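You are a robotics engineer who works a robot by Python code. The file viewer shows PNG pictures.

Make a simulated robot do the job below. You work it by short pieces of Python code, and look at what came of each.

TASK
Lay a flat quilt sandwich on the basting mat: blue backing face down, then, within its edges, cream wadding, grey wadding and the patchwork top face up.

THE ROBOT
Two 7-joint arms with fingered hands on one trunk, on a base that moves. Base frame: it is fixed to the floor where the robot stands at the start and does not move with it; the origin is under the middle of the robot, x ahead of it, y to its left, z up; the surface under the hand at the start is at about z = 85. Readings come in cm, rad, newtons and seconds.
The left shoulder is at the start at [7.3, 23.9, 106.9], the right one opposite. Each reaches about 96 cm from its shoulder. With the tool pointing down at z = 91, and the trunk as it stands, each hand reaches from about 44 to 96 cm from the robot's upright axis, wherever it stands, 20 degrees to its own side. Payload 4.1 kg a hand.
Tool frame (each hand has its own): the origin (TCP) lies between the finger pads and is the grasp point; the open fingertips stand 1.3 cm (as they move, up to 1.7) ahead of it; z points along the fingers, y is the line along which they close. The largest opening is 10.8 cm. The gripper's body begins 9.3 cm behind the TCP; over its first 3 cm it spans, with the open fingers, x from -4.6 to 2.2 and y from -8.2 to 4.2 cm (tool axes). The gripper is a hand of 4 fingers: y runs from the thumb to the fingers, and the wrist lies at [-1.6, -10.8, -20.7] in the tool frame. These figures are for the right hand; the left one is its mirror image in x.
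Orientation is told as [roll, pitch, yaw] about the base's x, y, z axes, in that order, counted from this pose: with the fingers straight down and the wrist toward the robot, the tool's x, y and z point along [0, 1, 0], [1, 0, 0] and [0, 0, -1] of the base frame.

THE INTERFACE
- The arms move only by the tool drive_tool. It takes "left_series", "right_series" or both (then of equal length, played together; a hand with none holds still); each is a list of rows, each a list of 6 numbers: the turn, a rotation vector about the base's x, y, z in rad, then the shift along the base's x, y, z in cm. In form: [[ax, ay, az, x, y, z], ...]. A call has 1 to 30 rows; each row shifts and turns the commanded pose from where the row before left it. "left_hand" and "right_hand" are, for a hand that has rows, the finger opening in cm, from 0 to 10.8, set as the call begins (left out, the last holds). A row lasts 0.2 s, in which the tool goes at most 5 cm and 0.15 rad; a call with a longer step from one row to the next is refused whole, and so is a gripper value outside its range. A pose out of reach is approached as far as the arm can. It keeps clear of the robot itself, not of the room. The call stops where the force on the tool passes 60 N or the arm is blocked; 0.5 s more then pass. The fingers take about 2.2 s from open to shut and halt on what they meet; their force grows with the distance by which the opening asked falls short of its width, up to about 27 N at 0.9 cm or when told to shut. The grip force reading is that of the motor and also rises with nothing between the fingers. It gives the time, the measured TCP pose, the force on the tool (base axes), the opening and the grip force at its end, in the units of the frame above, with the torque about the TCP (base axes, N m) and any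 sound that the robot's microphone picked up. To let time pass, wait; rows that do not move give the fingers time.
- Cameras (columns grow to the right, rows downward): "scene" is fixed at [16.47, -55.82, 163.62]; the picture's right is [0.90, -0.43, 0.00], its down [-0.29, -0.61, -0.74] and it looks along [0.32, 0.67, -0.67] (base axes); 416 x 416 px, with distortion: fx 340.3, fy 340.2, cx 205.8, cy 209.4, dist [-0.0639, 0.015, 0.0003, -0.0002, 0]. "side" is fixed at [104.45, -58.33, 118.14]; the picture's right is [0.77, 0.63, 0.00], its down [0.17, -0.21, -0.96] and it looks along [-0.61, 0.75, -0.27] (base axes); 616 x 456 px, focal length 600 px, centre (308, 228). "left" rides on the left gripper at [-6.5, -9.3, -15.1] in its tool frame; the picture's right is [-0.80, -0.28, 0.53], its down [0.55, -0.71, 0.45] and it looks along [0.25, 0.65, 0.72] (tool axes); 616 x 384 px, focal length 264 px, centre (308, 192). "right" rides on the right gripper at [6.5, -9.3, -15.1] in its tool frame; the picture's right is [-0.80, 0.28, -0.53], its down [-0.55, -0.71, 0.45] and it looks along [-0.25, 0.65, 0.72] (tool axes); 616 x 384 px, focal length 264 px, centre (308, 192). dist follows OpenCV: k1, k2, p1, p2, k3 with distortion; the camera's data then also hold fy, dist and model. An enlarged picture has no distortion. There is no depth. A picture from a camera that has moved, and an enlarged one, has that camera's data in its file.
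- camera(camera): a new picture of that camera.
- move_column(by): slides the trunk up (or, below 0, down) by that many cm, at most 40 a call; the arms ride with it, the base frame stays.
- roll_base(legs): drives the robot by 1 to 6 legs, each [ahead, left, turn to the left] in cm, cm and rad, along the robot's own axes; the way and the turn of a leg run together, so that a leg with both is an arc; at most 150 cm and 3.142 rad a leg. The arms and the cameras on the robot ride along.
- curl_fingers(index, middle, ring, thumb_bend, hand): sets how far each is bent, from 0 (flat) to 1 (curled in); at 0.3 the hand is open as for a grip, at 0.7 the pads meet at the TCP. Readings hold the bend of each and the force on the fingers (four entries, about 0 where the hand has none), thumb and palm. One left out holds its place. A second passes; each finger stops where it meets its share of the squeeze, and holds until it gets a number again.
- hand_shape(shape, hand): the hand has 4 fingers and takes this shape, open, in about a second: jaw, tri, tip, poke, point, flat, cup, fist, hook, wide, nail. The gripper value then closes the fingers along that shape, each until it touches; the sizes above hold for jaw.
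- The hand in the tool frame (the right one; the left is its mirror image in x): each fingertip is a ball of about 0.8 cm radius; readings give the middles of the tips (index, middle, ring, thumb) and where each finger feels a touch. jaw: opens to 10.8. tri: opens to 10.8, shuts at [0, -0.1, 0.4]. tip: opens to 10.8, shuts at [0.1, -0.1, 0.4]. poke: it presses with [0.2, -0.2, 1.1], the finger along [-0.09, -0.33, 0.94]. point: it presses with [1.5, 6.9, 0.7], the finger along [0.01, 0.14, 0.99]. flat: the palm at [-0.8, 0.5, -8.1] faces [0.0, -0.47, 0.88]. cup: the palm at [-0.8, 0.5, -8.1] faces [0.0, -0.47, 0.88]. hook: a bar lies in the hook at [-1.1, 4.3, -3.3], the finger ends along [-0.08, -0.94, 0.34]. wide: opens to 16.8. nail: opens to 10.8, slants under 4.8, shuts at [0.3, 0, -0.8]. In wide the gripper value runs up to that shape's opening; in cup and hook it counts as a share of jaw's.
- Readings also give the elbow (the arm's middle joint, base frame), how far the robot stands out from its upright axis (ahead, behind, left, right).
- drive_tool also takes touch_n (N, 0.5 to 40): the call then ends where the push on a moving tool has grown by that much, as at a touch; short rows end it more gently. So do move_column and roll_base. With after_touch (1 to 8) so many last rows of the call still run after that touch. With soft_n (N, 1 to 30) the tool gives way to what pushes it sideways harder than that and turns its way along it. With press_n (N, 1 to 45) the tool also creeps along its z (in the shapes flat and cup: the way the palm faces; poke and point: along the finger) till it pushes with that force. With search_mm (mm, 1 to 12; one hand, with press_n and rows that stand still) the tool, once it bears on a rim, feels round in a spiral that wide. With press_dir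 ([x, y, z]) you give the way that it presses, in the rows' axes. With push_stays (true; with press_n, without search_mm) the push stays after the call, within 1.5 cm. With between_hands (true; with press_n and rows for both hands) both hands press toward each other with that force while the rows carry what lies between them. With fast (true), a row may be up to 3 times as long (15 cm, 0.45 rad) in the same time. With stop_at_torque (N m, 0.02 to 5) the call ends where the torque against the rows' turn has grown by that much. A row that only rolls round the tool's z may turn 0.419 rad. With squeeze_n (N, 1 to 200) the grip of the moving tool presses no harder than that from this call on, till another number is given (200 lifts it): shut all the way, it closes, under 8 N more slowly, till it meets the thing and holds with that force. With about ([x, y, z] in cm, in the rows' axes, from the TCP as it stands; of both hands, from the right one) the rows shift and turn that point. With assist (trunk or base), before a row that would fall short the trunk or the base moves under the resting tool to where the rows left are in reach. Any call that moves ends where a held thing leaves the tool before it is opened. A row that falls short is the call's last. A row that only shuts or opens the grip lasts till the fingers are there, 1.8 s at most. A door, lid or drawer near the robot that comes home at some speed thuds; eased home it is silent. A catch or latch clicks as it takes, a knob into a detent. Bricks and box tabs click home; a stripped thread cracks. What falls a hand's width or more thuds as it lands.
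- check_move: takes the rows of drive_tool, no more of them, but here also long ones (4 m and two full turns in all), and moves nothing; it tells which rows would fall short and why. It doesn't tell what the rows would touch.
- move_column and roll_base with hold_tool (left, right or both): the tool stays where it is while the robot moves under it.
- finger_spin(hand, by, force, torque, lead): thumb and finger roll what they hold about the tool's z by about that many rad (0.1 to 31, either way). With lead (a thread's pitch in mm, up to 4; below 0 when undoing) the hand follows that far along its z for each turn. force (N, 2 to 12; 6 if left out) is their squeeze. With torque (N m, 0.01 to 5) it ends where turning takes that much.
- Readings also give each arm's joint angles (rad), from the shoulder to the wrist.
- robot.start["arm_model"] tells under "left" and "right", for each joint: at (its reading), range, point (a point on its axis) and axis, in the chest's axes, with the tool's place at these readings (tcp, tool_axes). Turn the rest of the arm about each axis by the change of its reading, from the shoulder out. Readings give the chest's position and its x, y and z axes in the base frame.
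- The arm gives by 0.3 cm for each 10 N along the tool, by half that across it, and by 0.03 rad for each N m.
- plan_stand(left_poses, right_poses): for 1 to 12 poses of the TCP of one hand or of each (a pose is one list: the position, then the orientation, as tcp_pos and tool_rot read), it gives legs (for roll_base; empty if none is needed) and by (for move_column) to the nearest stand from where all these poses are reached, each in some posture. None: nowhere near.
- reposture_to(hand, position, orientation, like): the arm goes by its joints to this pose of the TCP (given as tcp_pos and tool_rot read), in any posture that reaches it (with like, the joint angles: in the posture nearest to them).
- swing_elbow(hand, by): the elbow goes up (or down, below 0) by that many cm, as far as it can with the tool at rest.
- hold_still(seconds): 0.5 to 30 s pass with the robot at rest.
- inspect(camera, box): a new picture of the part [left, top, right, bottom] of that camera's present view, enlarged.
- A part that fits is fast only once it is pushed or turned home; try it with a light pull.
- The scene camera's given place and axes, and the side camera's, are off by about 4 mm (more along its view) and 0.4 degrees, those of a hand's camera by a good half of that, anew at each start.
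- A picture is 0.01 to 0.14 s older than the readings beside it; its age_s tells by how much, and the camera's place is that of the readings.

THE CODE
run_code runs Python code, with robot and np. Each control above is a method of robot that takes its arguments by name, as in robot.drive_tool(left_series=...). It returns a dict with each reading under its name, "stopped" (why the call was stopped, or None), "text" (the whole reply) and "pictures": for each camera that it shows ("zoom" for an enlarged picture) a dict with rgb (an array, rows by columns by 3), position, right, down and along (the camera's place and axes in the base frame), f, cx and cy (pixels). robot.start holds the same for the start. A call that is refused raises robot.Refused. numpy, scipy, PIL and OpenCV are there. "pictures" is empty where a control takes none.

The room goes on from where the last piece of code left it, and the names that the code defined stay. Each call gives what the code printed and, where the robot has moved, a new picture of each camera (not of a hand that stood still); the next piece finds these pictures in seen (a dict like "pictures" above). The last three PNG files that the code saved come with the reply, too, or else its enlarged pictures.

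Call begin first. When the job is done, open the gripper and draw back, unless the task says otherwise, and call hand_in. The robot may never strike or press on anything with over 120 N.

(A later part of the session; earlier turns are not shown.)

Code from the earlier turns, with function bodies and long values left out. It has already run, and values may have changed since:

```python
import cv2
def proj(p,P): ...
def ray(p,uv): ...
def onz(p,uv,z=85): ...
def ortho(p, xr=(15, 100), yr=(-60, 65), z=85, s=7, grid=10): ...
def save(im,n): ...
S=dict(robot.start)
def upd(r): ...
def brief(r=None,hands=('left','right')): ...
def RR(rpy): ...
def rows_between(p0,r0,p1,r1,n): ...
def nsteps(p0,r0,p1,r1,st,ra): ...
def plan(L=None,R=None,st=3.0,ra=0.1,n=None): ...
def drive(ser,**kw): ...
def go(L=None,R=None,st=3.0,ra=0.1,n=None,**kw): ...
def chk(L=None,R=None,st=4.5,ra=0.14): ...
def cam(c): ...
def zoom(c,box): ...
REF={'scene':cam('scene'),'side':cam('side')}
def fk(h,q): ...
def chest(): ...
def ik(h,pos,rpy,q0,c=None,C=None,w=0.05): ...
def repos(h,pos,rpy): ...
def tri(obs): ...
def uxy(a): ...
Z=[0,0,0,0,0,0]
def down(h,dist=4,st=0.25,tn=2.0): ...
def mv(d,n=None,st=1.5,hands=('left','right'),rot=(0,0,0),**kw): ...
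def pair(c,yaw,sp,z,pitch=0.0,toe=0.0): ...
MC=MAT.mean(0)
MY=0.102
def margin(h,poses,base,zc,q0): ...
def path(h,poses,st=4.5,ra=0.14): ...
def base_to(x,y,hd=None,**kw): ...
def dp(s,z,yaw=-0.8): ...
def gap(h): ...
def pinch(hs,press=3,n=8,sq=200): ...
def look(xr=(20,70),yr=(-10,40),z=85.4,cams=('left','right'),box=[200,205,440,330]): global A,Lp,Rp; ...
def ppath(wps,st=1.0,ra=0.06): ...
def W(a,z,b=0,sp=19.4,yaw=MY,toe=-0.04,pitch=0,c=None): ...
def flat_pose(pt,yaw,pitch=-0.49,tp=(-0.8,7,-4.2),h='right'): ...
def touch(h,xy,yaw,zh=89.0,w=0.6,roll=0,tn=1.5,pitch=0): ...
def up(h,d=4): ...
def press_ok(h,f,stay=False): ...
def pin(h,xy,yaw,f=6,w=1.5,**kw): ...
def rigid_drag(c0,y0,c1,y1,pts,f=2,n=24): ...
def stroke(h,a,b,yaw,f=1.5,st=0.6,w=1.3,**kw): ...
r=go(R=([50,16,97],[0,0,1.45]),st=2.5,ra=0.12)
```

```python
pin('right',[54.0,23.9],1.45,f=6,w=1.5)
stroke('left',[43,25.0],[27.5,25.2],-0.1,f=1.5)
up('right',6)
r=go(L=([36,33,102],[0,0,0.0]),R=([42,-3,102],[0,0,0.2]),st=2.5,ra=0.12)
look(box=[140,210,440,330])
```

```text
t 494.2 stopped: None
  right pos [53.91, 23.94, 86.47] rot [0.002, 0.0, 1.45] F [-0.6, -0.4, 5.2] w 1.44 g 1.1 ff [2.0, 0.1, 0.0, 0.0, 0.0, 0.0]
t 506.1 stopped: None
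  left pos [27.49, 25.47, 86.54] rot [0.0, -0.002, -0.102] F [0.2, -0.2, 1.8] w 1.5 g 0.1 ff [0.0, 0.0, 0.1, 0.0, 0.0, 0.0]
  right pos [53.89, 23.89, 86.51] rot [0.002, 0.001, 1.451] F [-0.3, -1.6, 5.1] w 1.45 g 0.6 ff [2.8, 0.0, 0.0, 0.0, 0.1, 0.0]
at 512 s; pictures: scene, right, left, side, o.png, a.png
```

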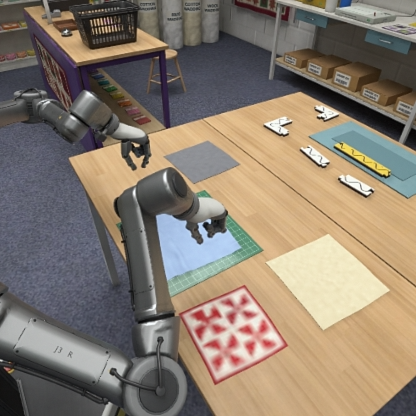

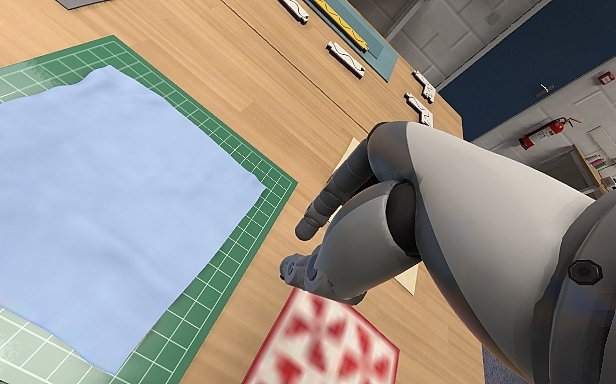

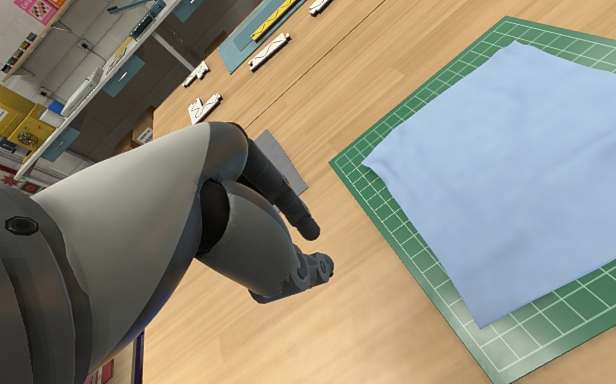

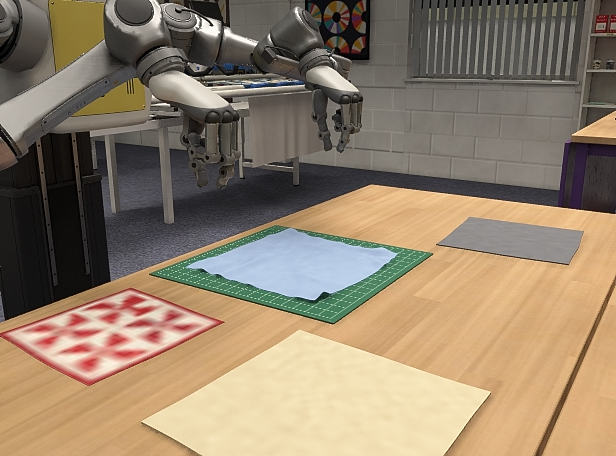

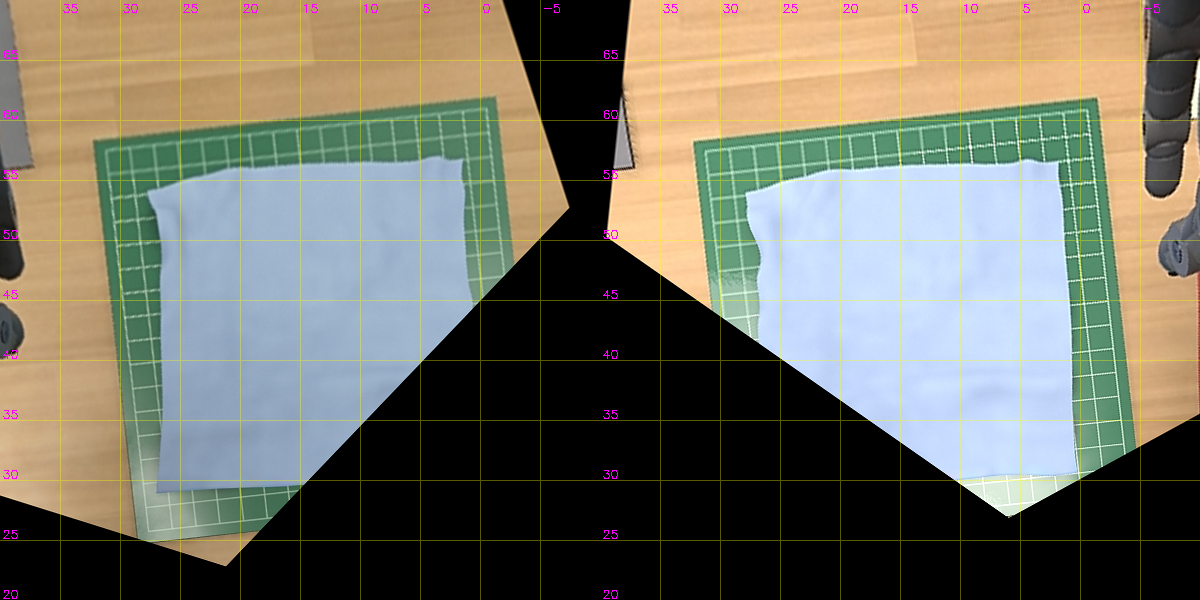

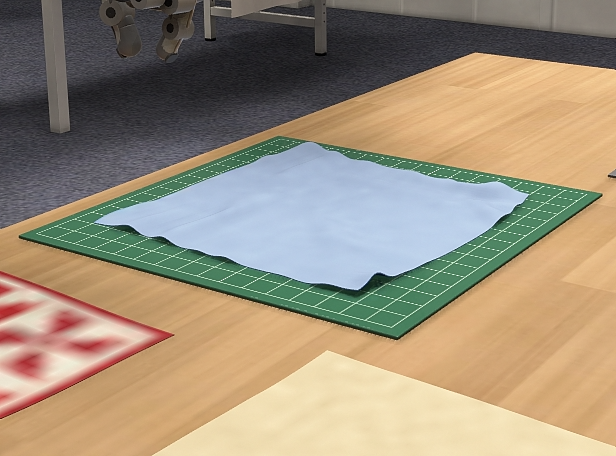

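```python
pin('right',[37,8.0],0.75,f=6,w=2.0)
stroke('left',[47.0,20.0],[56.5,29.5],-0.3,f=1.0,w=0.9)
up('right',6)
r=go(L=([38,30,98],[0,0,-0.4]),R=([42,0,98],[0,0,0.4]),st=2.5,ra=0.12)
pin('left',[37.5,19.5],-0.75,f=6,w=2.0)
stroke('right',[49,8.3],[58.5,-0.5],0.3,f=1.0,w=0.9)
up('left',6)
r=go(L=([36,33,102],[0,0,0.0]),R=([42,-3,102],[0,0,0.2]),st=2.5,ra=0.12)
look(box=[140,210,440,330])
```

```text
t 518.7 stopped: None
  right pos [37.1, 7.88, 86.64] rot [0.002, 0.006, 0.751] F [-0.5, 0.7, 4.9] w 2.22 g 0.0 ff [4.1, 0.1, 0.1, 0.0, 0.0, 0.1]
t 529.7 stopped: None
  left pos [56.6, 29.55, 86.71] rot [0.0, -0.001, -0.301] F [0.8, -0.4, -0.4] w 0.94 g 0.2 ff [0.0, 0.1, 0.0, 0.0, 0.0, 0.1]
  right pos [37.02, 7.83, 86.52] rot [0.002, 0.006, 0.751] F [-0.2, -0.8, 6.1] w 1.44 g 0.2 ff [2.3, 0.0, 0.1, 0.1, 0.0, 0.0]
t 541.5 stopped: None
  left pos [37.35, 19.44, 86.66] rot [-0.001, 0.003, -0.761] F [-0.1, 0.0, 6.2] w 1.89 g 0.1 ff [0.3, 0.1, 0.1, 0.0, 0.0, 0.1]
t 551.7 stopped: None
  left pos [37.52, 19.48, 86.74] rot [0.0, -0.001, -0.76] F [-0.6, 0.3, 6.3] w 1.4 g 0.1 ff [0.0, 0.1, 0.0, 0.0, 0.0, 0.0]
  right pos [58.51, -0.23, 86.48] rot [0.0, -0.002, 0.3] F [1.0, -0.8, 0.8] w 1.16 g 0.0 ff [0.1, 0.1, 0.1, 0.1, 0.0, 0.1]
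at 557 s; pictures: scene, right, left, side, o.png, a.png
```

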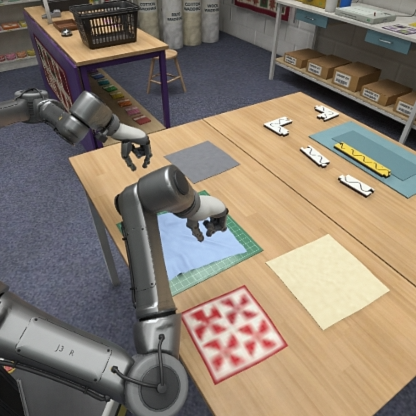

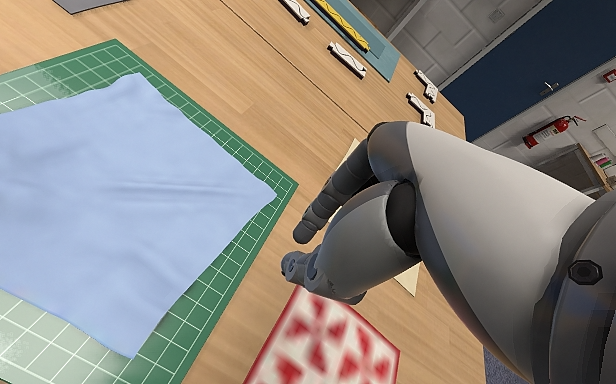

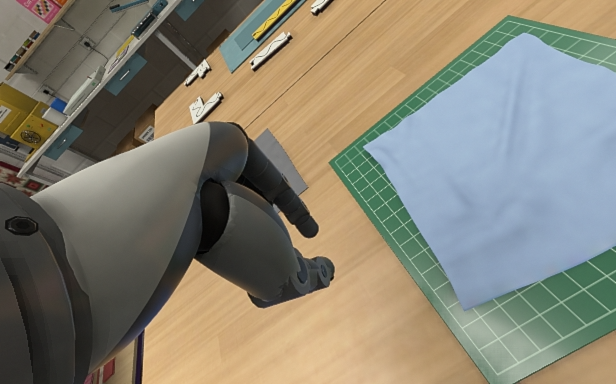

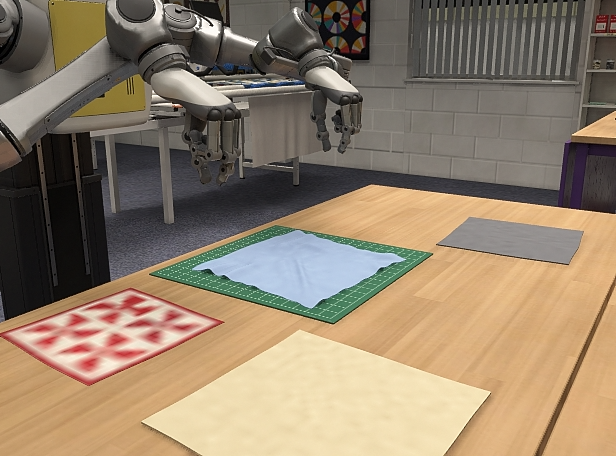

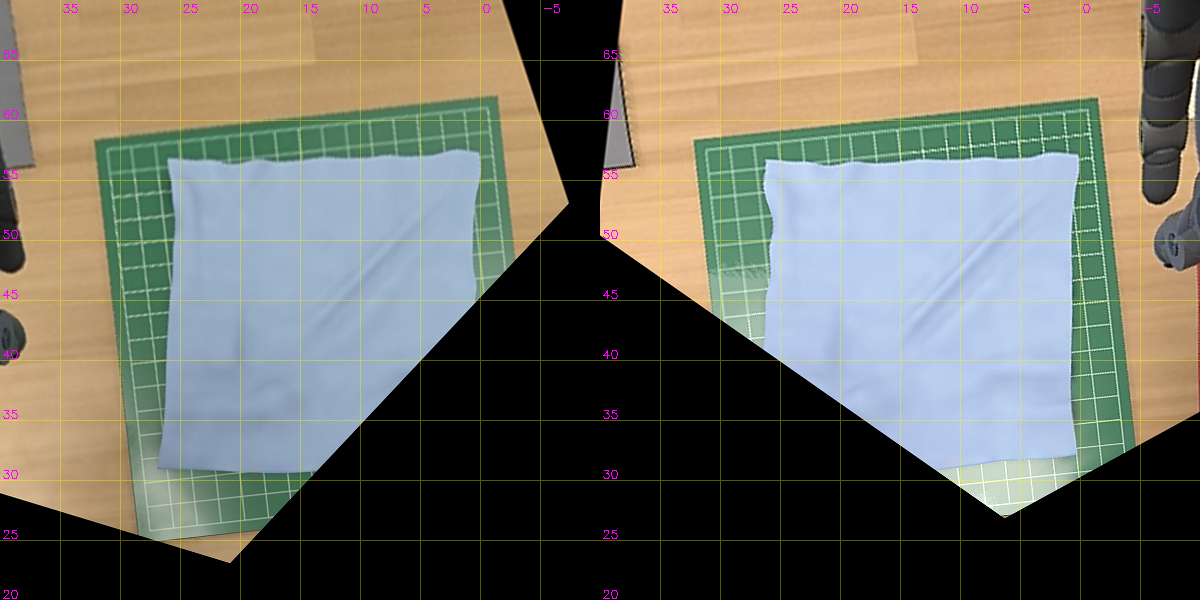

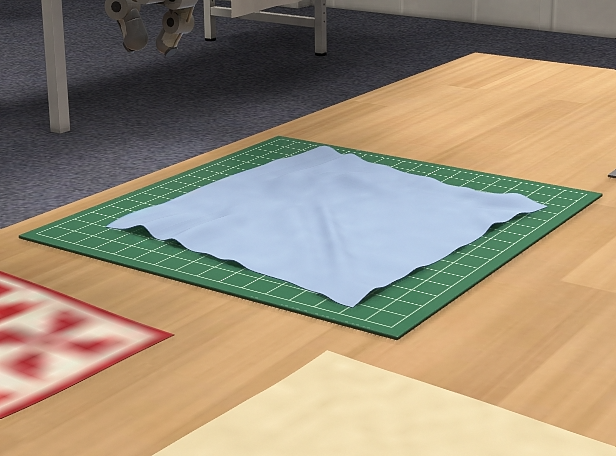

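```python
a=zoom('side',[180,235,330,320]);b=zoom('side',[280,220,420,310])
Lp=cam('left');Rp=cam('right')
def enh(p):
    im=ortho(p,(27,60),(-3,30),z=85.4,s=18,grid=0).astype(np.float32).mean(2)
    hp=cv2.GaussianBlur(im,(0,0),2)-cv2.GaussianBlur(im,(0,0),14)
    return np.clip(128+hp*14,0,255).astype(np.uint8)
save(np.hstack([enh(Lp),enh(Rp)]),'e.png');save(a['rgb'],'a.png');save(b['rgb'],'b.png')
```

```text
at 557 s; pictures: e.png, a.png, b.png
```

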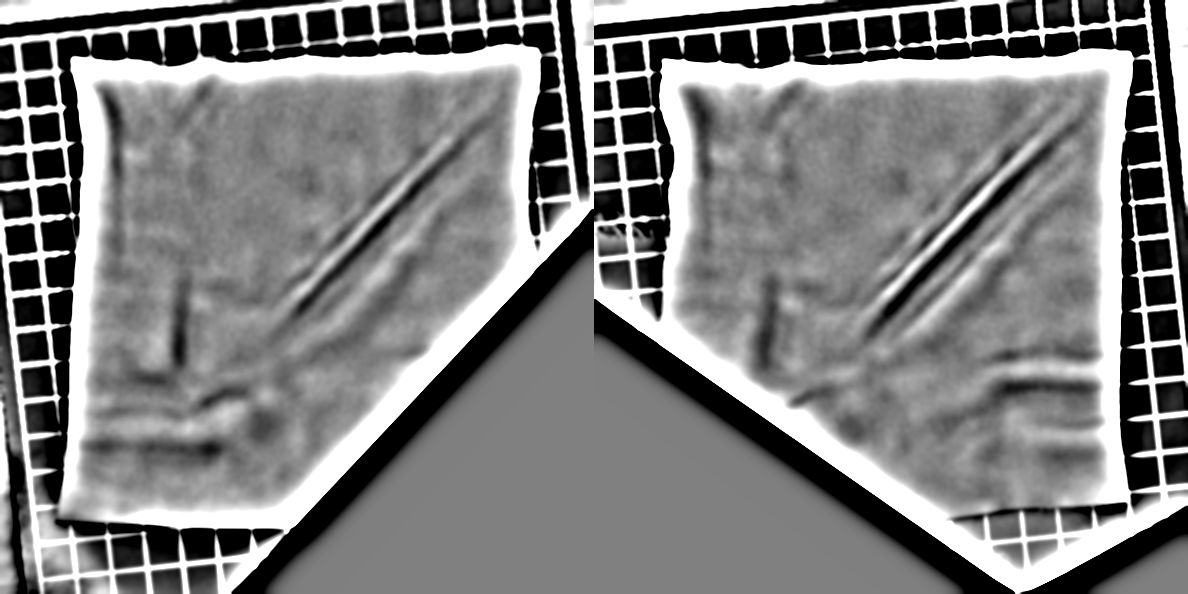

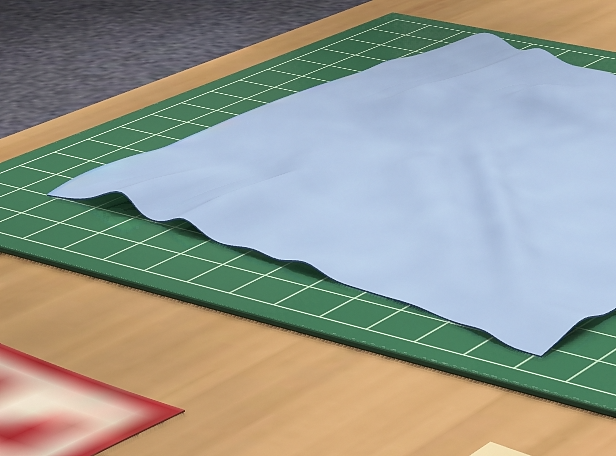

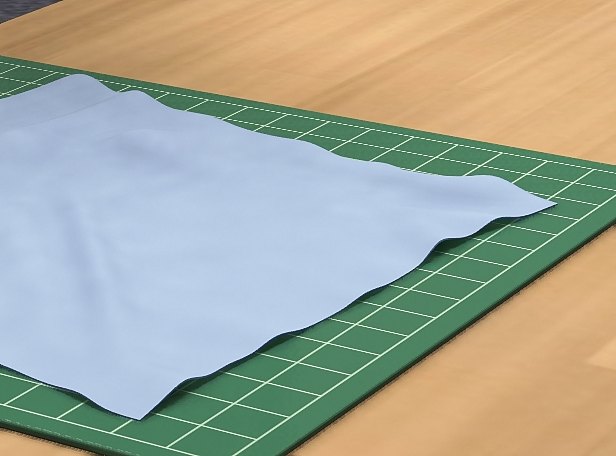

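```python
r=go(L=([46,24.3,90],[0,0,-0.05]),R=([46,2.0,90],[0,0,0.05]),st=2,left_hand=4,right_hand=4);brief(r)
down('right',5,tn=1.5);down('left',5,tn=1.5)
r=upd(robot.drive_tool(left_series=[Z]*5,right_series=[Z]*5,press_n=5));brief(r)
ims=[]
for i in range(4):
    r=upd(robot.drive_tool(left_series=[[0,0,0,0,0.1,0]]*3+[Z]*4,right_series=[[0,0,0,0,-0.1,0]]*3+[Z]*4,press_n=5));brief(r)
look(box=[140,210,440,330])
```

```text
t 559.6 stopped: None
  left pos [45.99, 24.4, 90.02] rot [-0.005, -0.005, -0.05] F [-0.9, -0.1, 0.2] w 4.06 g 0.1 ff [0.0, 0.0, 0.0, 0.0, 0.0, 0.0]
  right pos [45.84, 2.02, 90.1] rot [-0.001, 0.004, 0.054] F [-0.7, 0.3, 1.0] w 4.13 g 0.0 ff [0.0, 0.1, 0.1, 0.1, 0.0, 0.0]
t 563.2 stopped: stopped in row 16 (right hand): the force on the tool changed by as much as was asked; the commanded pose now lies on the row's line, as far along as the tool got
  right pos [45.84, 2.02, 86.68] rot [-0.001, 0.002, 0.054] F [0.5, -0.8, 2.4] w 3.96 g 0.0 ff [1.3, 0.0, 0.1, 0.1, 0.0, 0.1]
t 566.9 stopped: stopped in row 16 (left hand): the force on the tool changed by as much as was asked; the commanded pose now lies on the row's line, as far along as the tool got
  left pos [45.99, 24.37, 86.61] rot [-0.005, -0.007, -0.049] F [0.1, 0.0, 0.2] w 4.1 g 0.0 ff [0.0, 0.0, 0.1, 0.1, 0.0, 0.0]
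t 568.3 stopped: None
  left pos [45.98, 24.37, 86.64] rot [-0.003, -0.003, -0.048] F [-0.6, 0.1, 6.4] w 3.84 g 0.2 ff [0.0, 0.0, 0.0, 0.0, 0.1, 0.0]
  right pos [45.87, 2.02, 86.67] rot [-0.001, 0.0, 0.055] F [0.3, -0.9, 4.2] w 3.78 g 0.1 ff [4.4, 0.1, 0.0, 0.1, 0.0, 0.1]
t 570.2 stopped: None
  left pos [45.94, 24.69, 86.81] rot [-0.003, -0.005, -0.048] F [0.3, -0.5, 3.2] w 4.05 g 0.0 ff [0.1, 0.0, 0.0, 0.1, 0.0, 0.0]
  right pos [45.87, 1.77, 86.56] rot [-0.001, -0.004, 0.054] F [-0.5, 1.2, 5.3] w 3.87 g 0.0 ff [3.5, 0.1, 0.0, 0.1, 0.0, 0.0]
t 572.1 stopped: None
  left pos [46.03, 24.82, 86.65] rot [-0.003, -0.005, -0.046] F [-0.6, -1.4, 5.9] w 4.13 g 0.0 ff [0.0, 0.0, 0.1, 0.1, 0.0, 0.0]
  right pos [46.04, 1.54, 86.63] rot [0.001, 0.002, 0.053] F [0.3, 1.1, 5.9] w 4.05 g 0.1 ff [1.2, 0.0, 0.0, 0.0, 0.0, 0.0]
t 574.0 stopped: None
  left pos [45.97, 25.27, 86.64] rot [-0.002, -0.009, -0.049] F [-0.1, 0.4, 3.8] w 2.65 g 0.9 ff [0.0, 0.1, 0.1, 0.1, 1.0, 0.0]
  right pos [46.05, 1.32, 86.55] rot [0.002, -0.001, 0.053] F [-0.4, 1.3, 5.6] w 3.62 g 0.1 ff [4.9, 0.0, 0.0, 0.0, 0.0, 0.0]
t 575.9 stopped: None
  left pos [46.0, 25.45, 86.46] rot [-0.004, -0.009, -0.049] F [-0.4, -1.4, 5.8] w 2.65 g 0.6 ff [0.0, 0.0, 0.0, 0.0, 1.8, 0.1]
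  right pos [45.92, 0.88, 86.75] rot [0.002, -0.001, 0.053] F [-0.3, 1.9, 5.3] w 3.8 g 0.1 ff [1.9, 0.0, 0.0, 0.0, 0.1, 0.1]
at 576 s; pictures: scene, right, left, side, o.png, a.png
```

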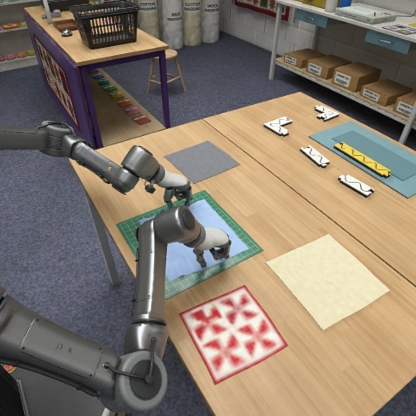

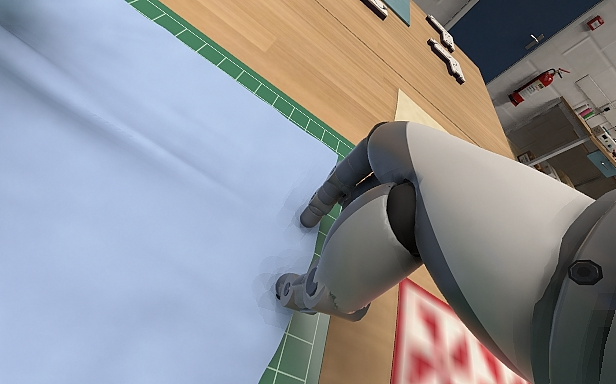

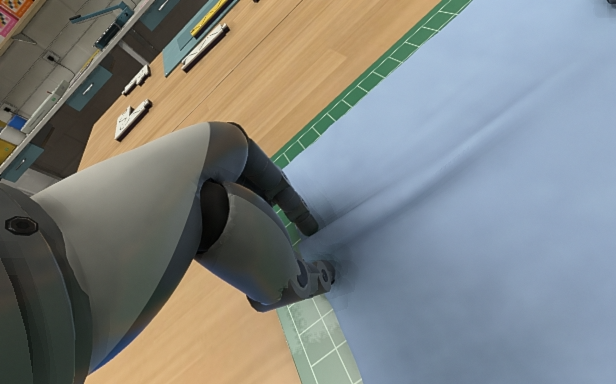

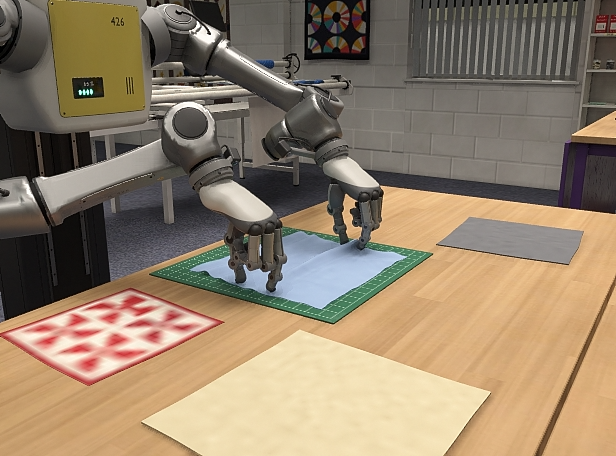

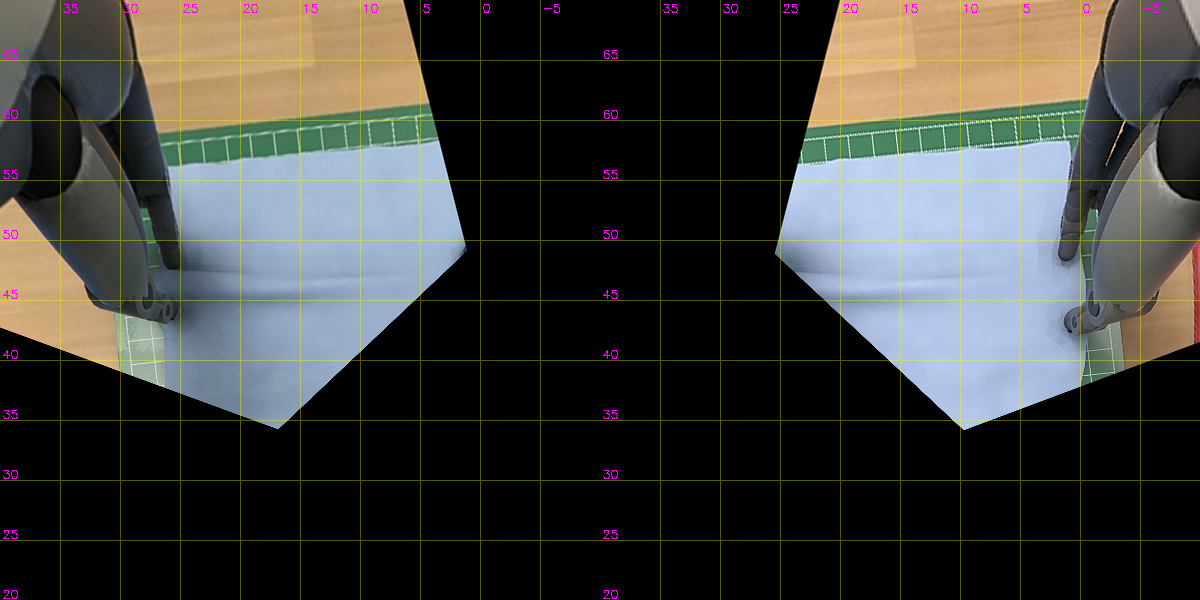

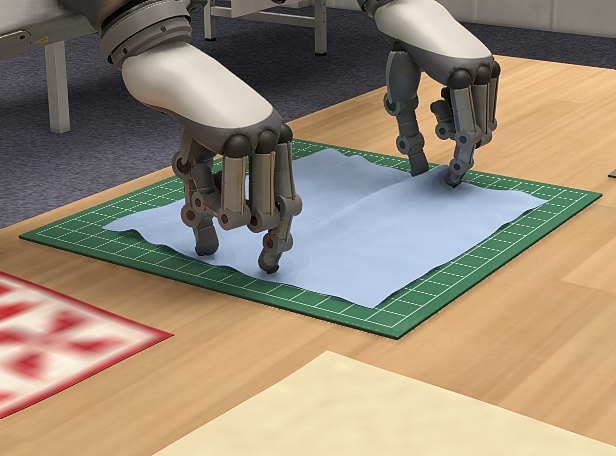

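```python
r=upd(robot.drive_tool(left_series=[[0,0,0,0,-0.1,0.02]]*3+[Z]*3,right_series=[[0,0,0,0,0.1,0.02]]*3+[Z]*3,left_hand=5,right_hand=4.6));brief(r)
r=mv([0,0,0.6],n=4);r=mv([0,0,4],st=1)
r=go(L=([36,33,102],[0,0,0.0]),R=([42,-3,102],[0,0,0.2]),st=2.5,ra=0.12)
look(box=[140,210,440,330])
```

```text
t 577.8 stopped: None
  left pos [46.03, 25.32, 86.4] rot [-0.002, -0.007, -0.049] F [0.0, -0.4, 3.1] w 3.61 g 3.2 ff [0.0, 0.0, 0.0, 0.0, 0.0, 0.0]
  right pos [46.09, 1.12, 86.52] rot [0.0, 0.0, 0.053] F [0.8, 0.6, 3.0] w 3.16 g 2.4 ff [0.6, 0.0, 0.0, 0.0, 0.1, 0.0]
STOPPED stopped in row 4 (left hand): the held thing left the tool; the commanded pose is now the measured one
at 582 s; pictures: scene, right, left, side, o.png, a.png
```

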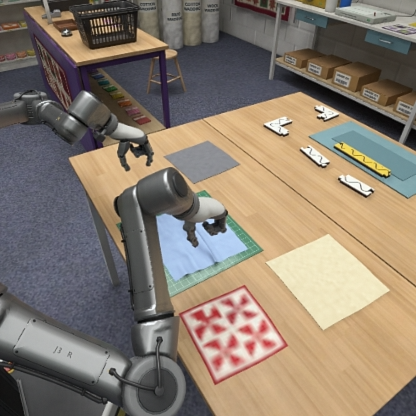

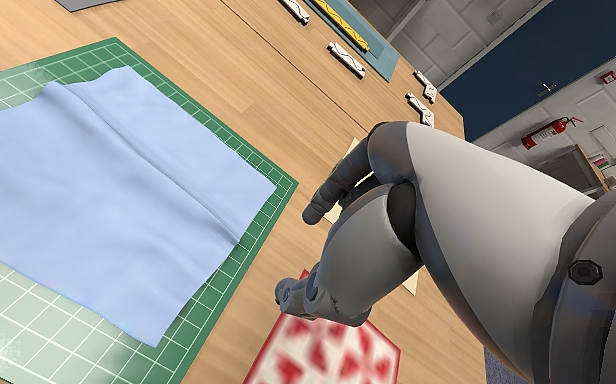

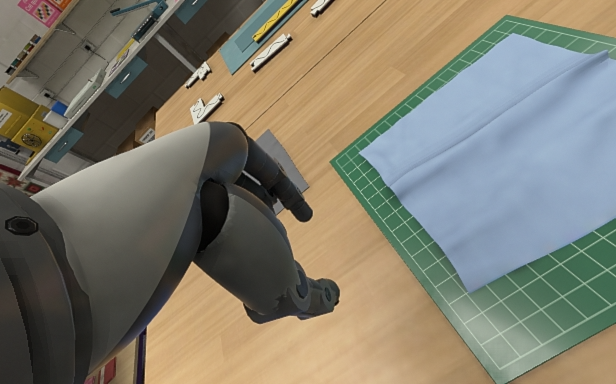

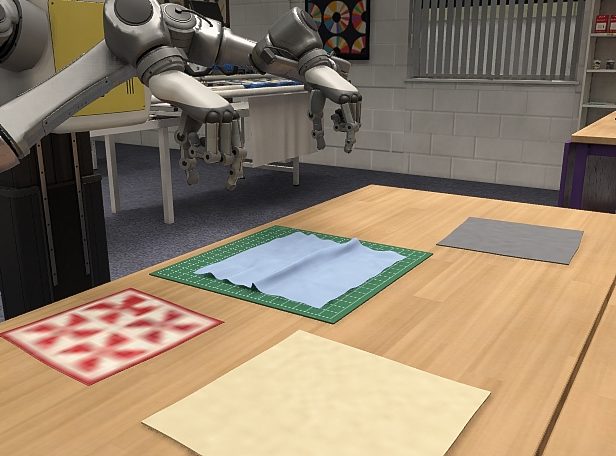

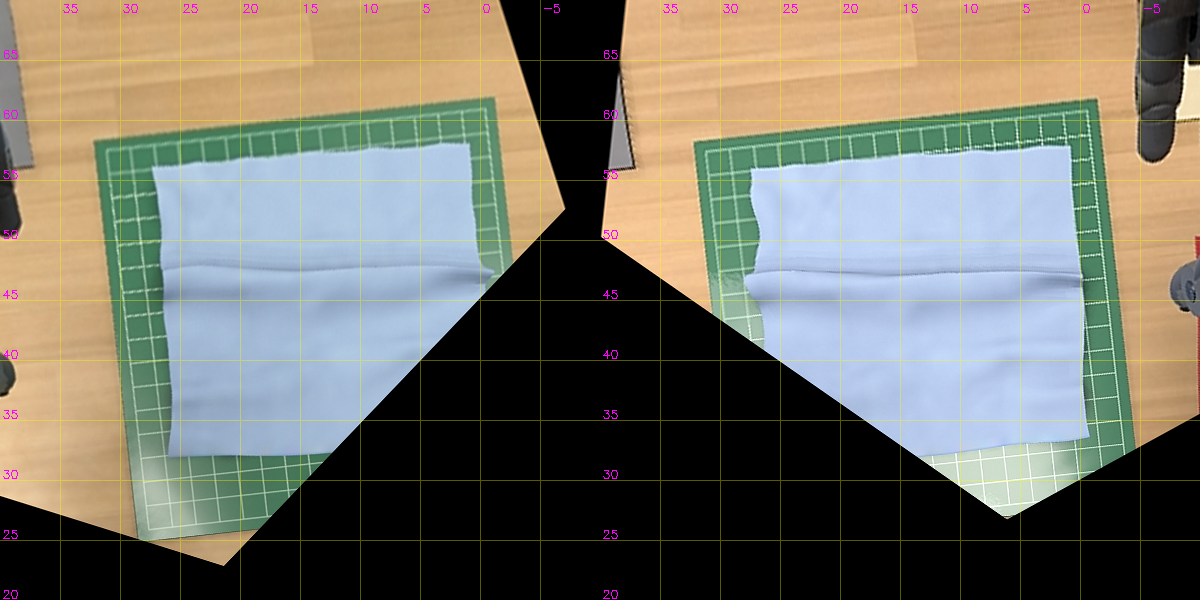

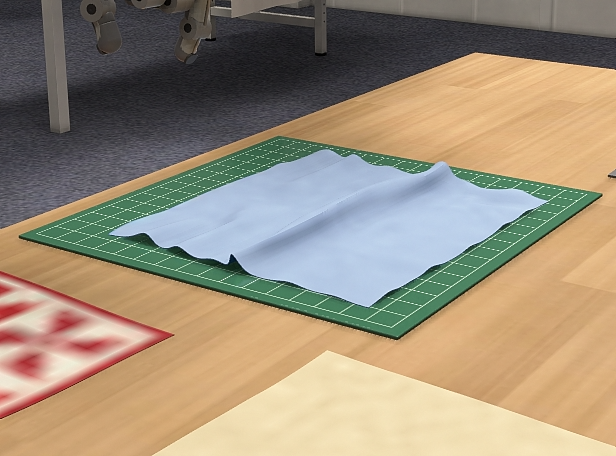

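```python
def shut(hs=('left','right')):
    upd(robot.drive_tool(**{h+'_series':[Z] for h in hs},**{h+'_hand':0 for h in hs},squeeze_n=15))
    upd(robot.drive_tool(**{h+'_series':[Z]*3 for h in hs}))
def tdown(h,tn=1.5):
    n=min(30,int((S[h+'_tcp_pos'][2]-85.7)/0.25))
    return upd(robot.drive_tool(**{h+'_series':[[0,0,0,0,0,-0.25]]*n},touch_n=tn))
def stretch(pL,yL,pR,yR,dL,dR,back=0.45,f=4):
    go(L=([*pL,90],[0,0,yL]),R=([*pR,90],[0,0,yR]),st=2,ra=0.1)
    for h,p in(('left',pL),('right',pR)): assert np.linalg.norm(np.array(S[h+'_tcp_pos'][:2])-p)<0.6,(h,S[h+'_tcp_pos'])
    tdown('left');tdown('right')
    u=np.array(pL,float)-np.array(pR,float);u/=np.linalg.norm(u);n=12
    ser={}
    for h,d,s in(('left',dL,1),('right',dR,-1)):
        v=u*s*d/n;b=-u*s*back/3
        ser[h+'_series']=[Z]*5+[[0,0,0,v[0],v[1],0]]*n+[Z]*4
    r=upd(robot.drive_tool(**ser,press_n=f));brief(r)
    ser={h+'_series':[[0,0,0,*(-u*s*back/4),0]]*4+[Z]*2 for h,s in(('left',1),('right',-1))}
    r=upd(robot.drive_tool(**ser,press_n=f));brief(r)
    mv([0,0,0.6],n=4);mv([0,0,4],st=1)
def view():
    go(L=([36,33,102],[0,0,0.0]),R=([40,-3,102],[0,0,0.2]),st=2.5,ra=0.12)
    look(box=[140,210,440,330])
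shut()
c=chk(L=([56,14,88],[0,0,-0.9]),R=([33,13,88],[0,0,0.6]))
go(L=([54,20,98],[0,0,-0.9]),R=([33,8,98],[0,0,0.6]),st=2.5,ra=0.12)
stretch([55.9,14.2],-0.9,[33.3,12.9],0.6,0.0,2.6)
view()
```

```text
every row is in reach
left fingertips at the last pose, as now bent (base frame): [[55.8, 13.5, 87.7], [56.5, 14.8, 94.4], [57.7, 16.0, 95.2], [55.4, 14.4, 87.8]]
right fingertips at the last pose, as now bent (base frame): [[33.2, 13.3, 87.8], [33.2, 12.0, 94.1], [34.1, 10.4, 94.9], [32.4, 12.6, 87.9]]
t 602.3 stopped: None
  left pos [55.92, 14.27, 86.6] rot [0.008, 0.005, -0.902] F [0.5, -0.5, 4.5] w 0.0 g 15.6 ff [0.1, 0.0, 0.0, 0.0, 0.1, 0.1]
  right pos [30.62, 12.65, 86.7] rot [0.004, -0.001, 0.601] F [-0.3, -0.8, 2.8] w 0.0 g 14.8 ff [0.0, 0.0, 0.0, 0.1, 0.0, 0.1]
t 604.0 stopped: None
  left pos [55.56, 14.15, 86.54] rot [0.008, 0.004, -0.902] F [0.3, -1.1, 4.7] w 0.0 g 15.2 ff [0.1, 0.0, 0.1, 0.0, 0.0, 0.0]
  right pos [31.0, 12.85, 86.55] rot [0.006, -0.001, 0.601] F [-0.8, -0.5, 3.6] w 0.0 g 14.9 ff [0.0, 0.0, 0.1, 0.1, 0.0, 0.1]
at 610 s; pictures: scene, right, left, side, o.png, a.png
```

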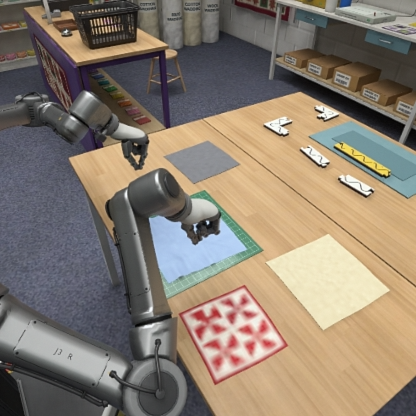

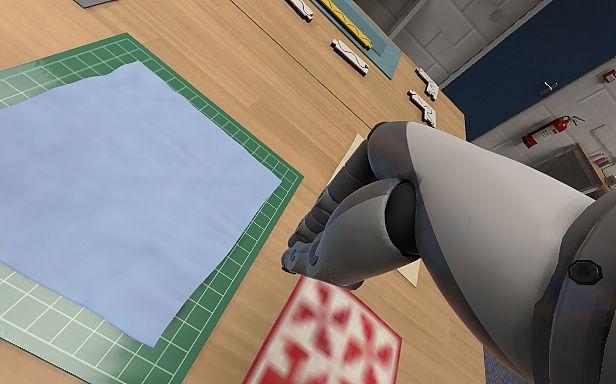

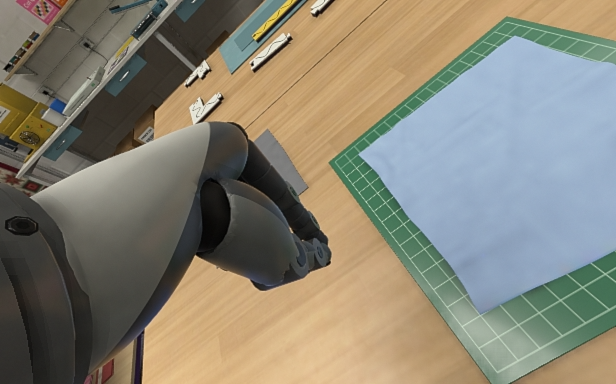

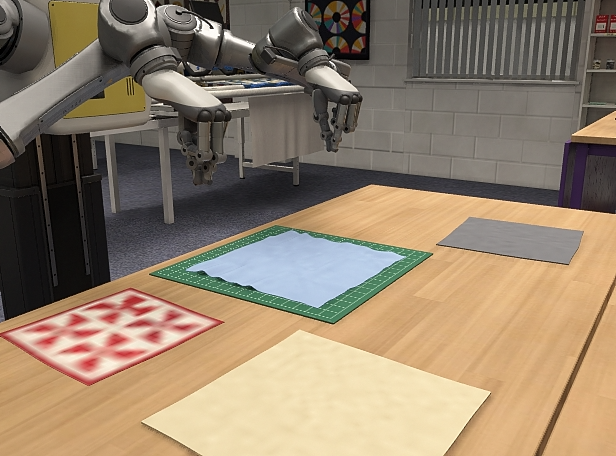

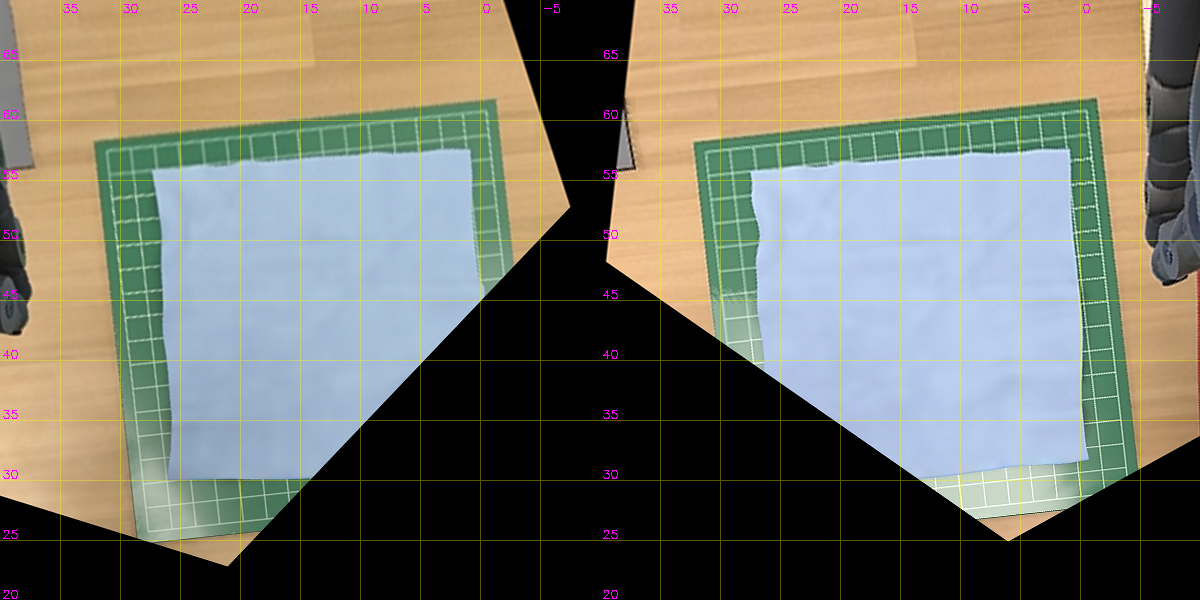

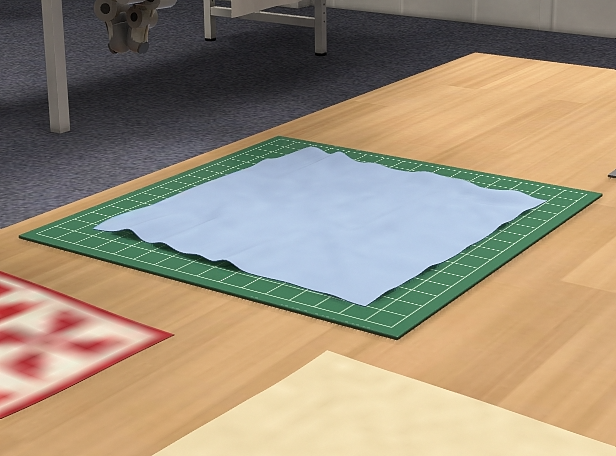

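```python
c=chk(L=([56.5,2,87],[0,0,-0.8]),R=([31,0.6,87],[0,0,0.4]))
go(L=([52,10,98],[0,0,-0.8]),R=([33,-2,98],[0,0,0.4]),st=2.5,ra=0.12)
stretch([56.5,2.1],-0.8,[32.8,0.6],0.4,0.5,1.6,back=0.4)
go(L=([33,28,98],[0,0,-0.3]),R=([48,5,98],[0,0,0.8]),st=2.5,ra=0.12)
go(R=([53,22,96],[0,0,1.0]),st=2.5,ra=0.12)
stretch([31.2,24.8],-0.3,[54.8,26.0],1.0,1.7,0.4,back=0.4)
view()
```

```text
every row is in reach
left fingertips at the last pose, as now bent (base frame): [[56.6, 1.5, 86.6], [57.2, 2.9, 93.3], [58.3, 4.3, 94.1], [56.1, 2.5, 86.7]]
right fingertips at the last pose, as now bent (base frame): [[31.2, 0.8, 86.7], [31.0, -0.5, 92.2], [31.4, -2.3, 93.1], [30.1, 0.2, 86.7]]
t 629.9 stopped: None
  left pos [57.06, 2.15, 86.61] rot [-0.005, -0.007, -0.805] F [-1.4, -1.3, 4.9] w 0.0 g 15.3 ff [0.0, 0.0, 0.1, 0.0, 0.0, 0.0]
  right pos [31.17, 0.53, 86.56] rot [0.004, -0.003, 0.402] F [0.4, 0.3, 1.8] w 0.0 g 14.5 ff [0.1, 0.1, 0.1, 0.1, 0.0, 0.0]
t 631.8 stopped: None
  left pos [56.75, 2.15, 86.63] rot [-0.003, -0.005, -0.802] F [1.3, 0.2, 4.4] w 0.0 g 15.1 ff [0.1, 0.1, 0.1, 0.1, 0.0, 0.0]
  right pos [31.6, 0.57, 86.69] rot [0.006, -0.001, 0.402] F [-1.2, -1.3, 5.5] w 0.0 g 15.1 ff [0.0, 0.1, 0.0, 0.0, 7.6, 0.0]
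t 655.8 stopped: None
  left pos [29.52, 24.54, 86.63] rot [0.005, -0.002, -0.299] F [2.0, 0.6, 4.4] w 0.0 g 15.2 ff [0.0, 0.2, 0.0, 0.0, 0.0, 0.0]
  right pos [55.18, 25.74, 86.58] rot [-0.003, 0.005, 1.006] F [-2.3, -0.7, 5.0] w 0.0 g 14.8 ff [0.0, 0.0, 0.0, 0.1, 0.1, 0.0]
t 657.5 stopped: None
  left pos [29.8, 24.43, 86.59] rot [0.004, 0.002, -0.3] F [-0.7, -0.7, 4.1] w 0.0 g 14.4 ff [0.0, 0.1, 0.0, 0.0, 0.1, 0.1]
  right pos [54.84, 25.72, 86.63] rot [-0.004, 0.001, 1.006] F [1.1, 0.5, 4.5] w 0.0 g 15.1 ff [0.0, 0.1, 0.0, 0.0, 0.1, 0.1]
at 665 s; pictures: scene, side, o.png, a.png
```

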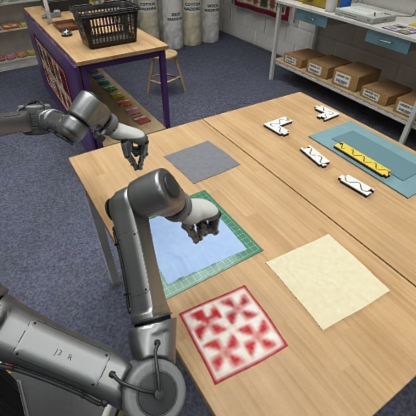

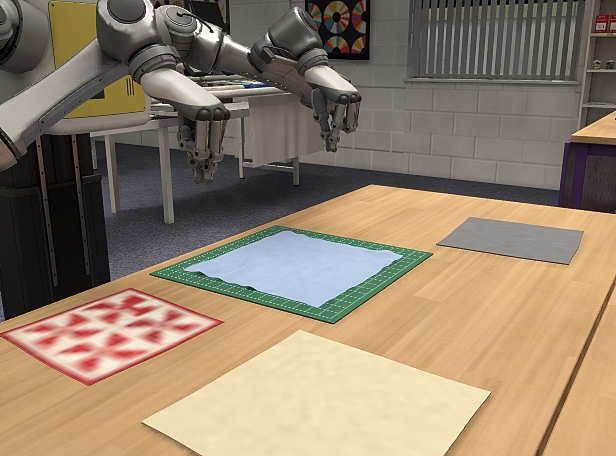

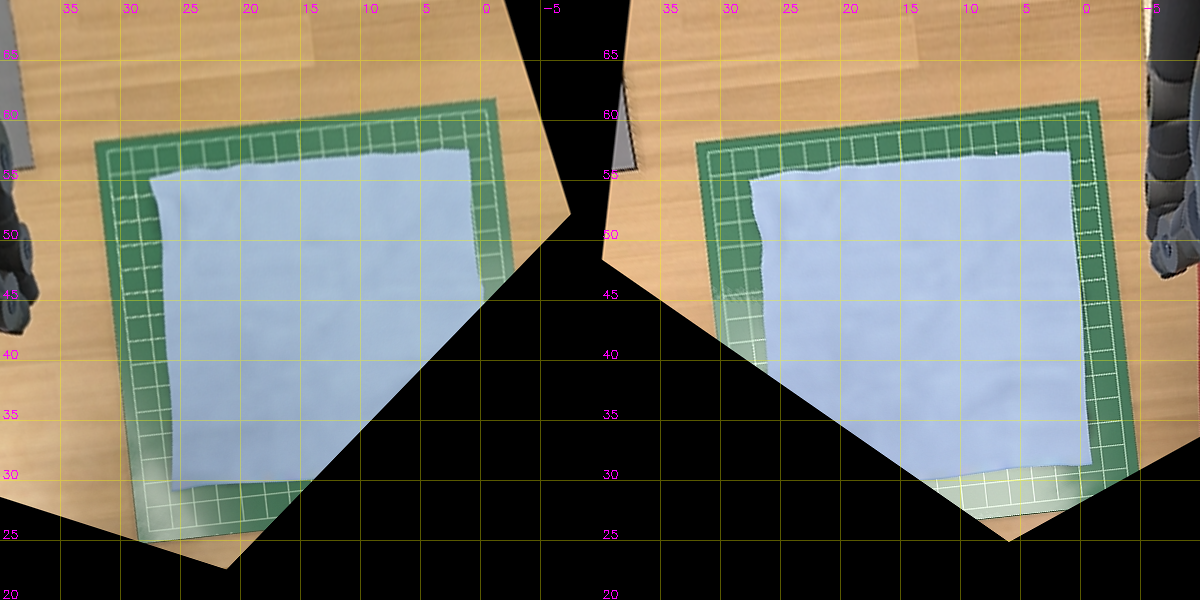

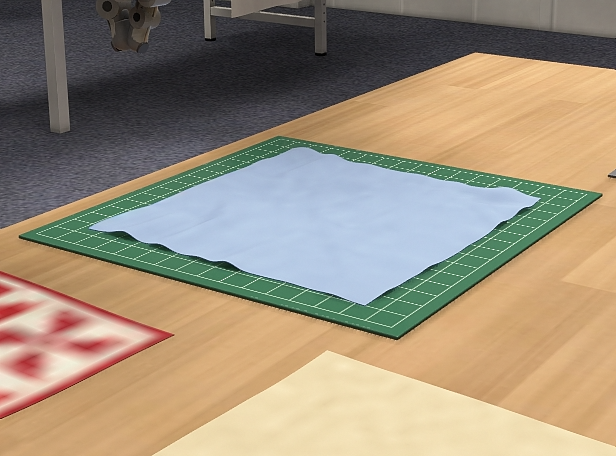

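```python
REF['blueL'],REF['blueR']=Lp,Rp
r=go(L=([42,29,106],[0,0,0.1]),R=([45,2,106],[0,0,0.1]),st=2.5,ra=0.12)
base_to(-19,-14,0.03)
base_to(-2,-15)
r=go(L=([66,-3,104],[0,0,0.03]),R=([67,-32,104],[0,0,0.03]),st=2.5,ra=0.12,left_hand=2.8,right_hand=2.8,squeeze_n=200);brief(r)
look(xr=(52,92),yr=(-38,2),z=85.3,box=[130,320,500,456])
```

```text
[-19.44, -13.39, 0.03] None
[-1.99, -15.13, 0.032] None
t 675.4 stopped: None
  left pos [66.04, -3.14, 104.04] rot [0.002, 0.0, 0.031] F [-0.3, -0.7, -0.8] w 2.68 g 0.2 ff [0.1, 0.1, 0.0, 0.1, 0.1, 0.0]
  right pos [66.94, -32.22, 104.0] rot [0.002, 0.0, 0.028] F [-0.3, -0.8, -0.6] w 2.69 g 0.0 ff [0.0, 0.0, 0.1, 0.0, 0.0, 0.0]
at 675 s; pictures: scene, right, left, side, o.png, a.png
```

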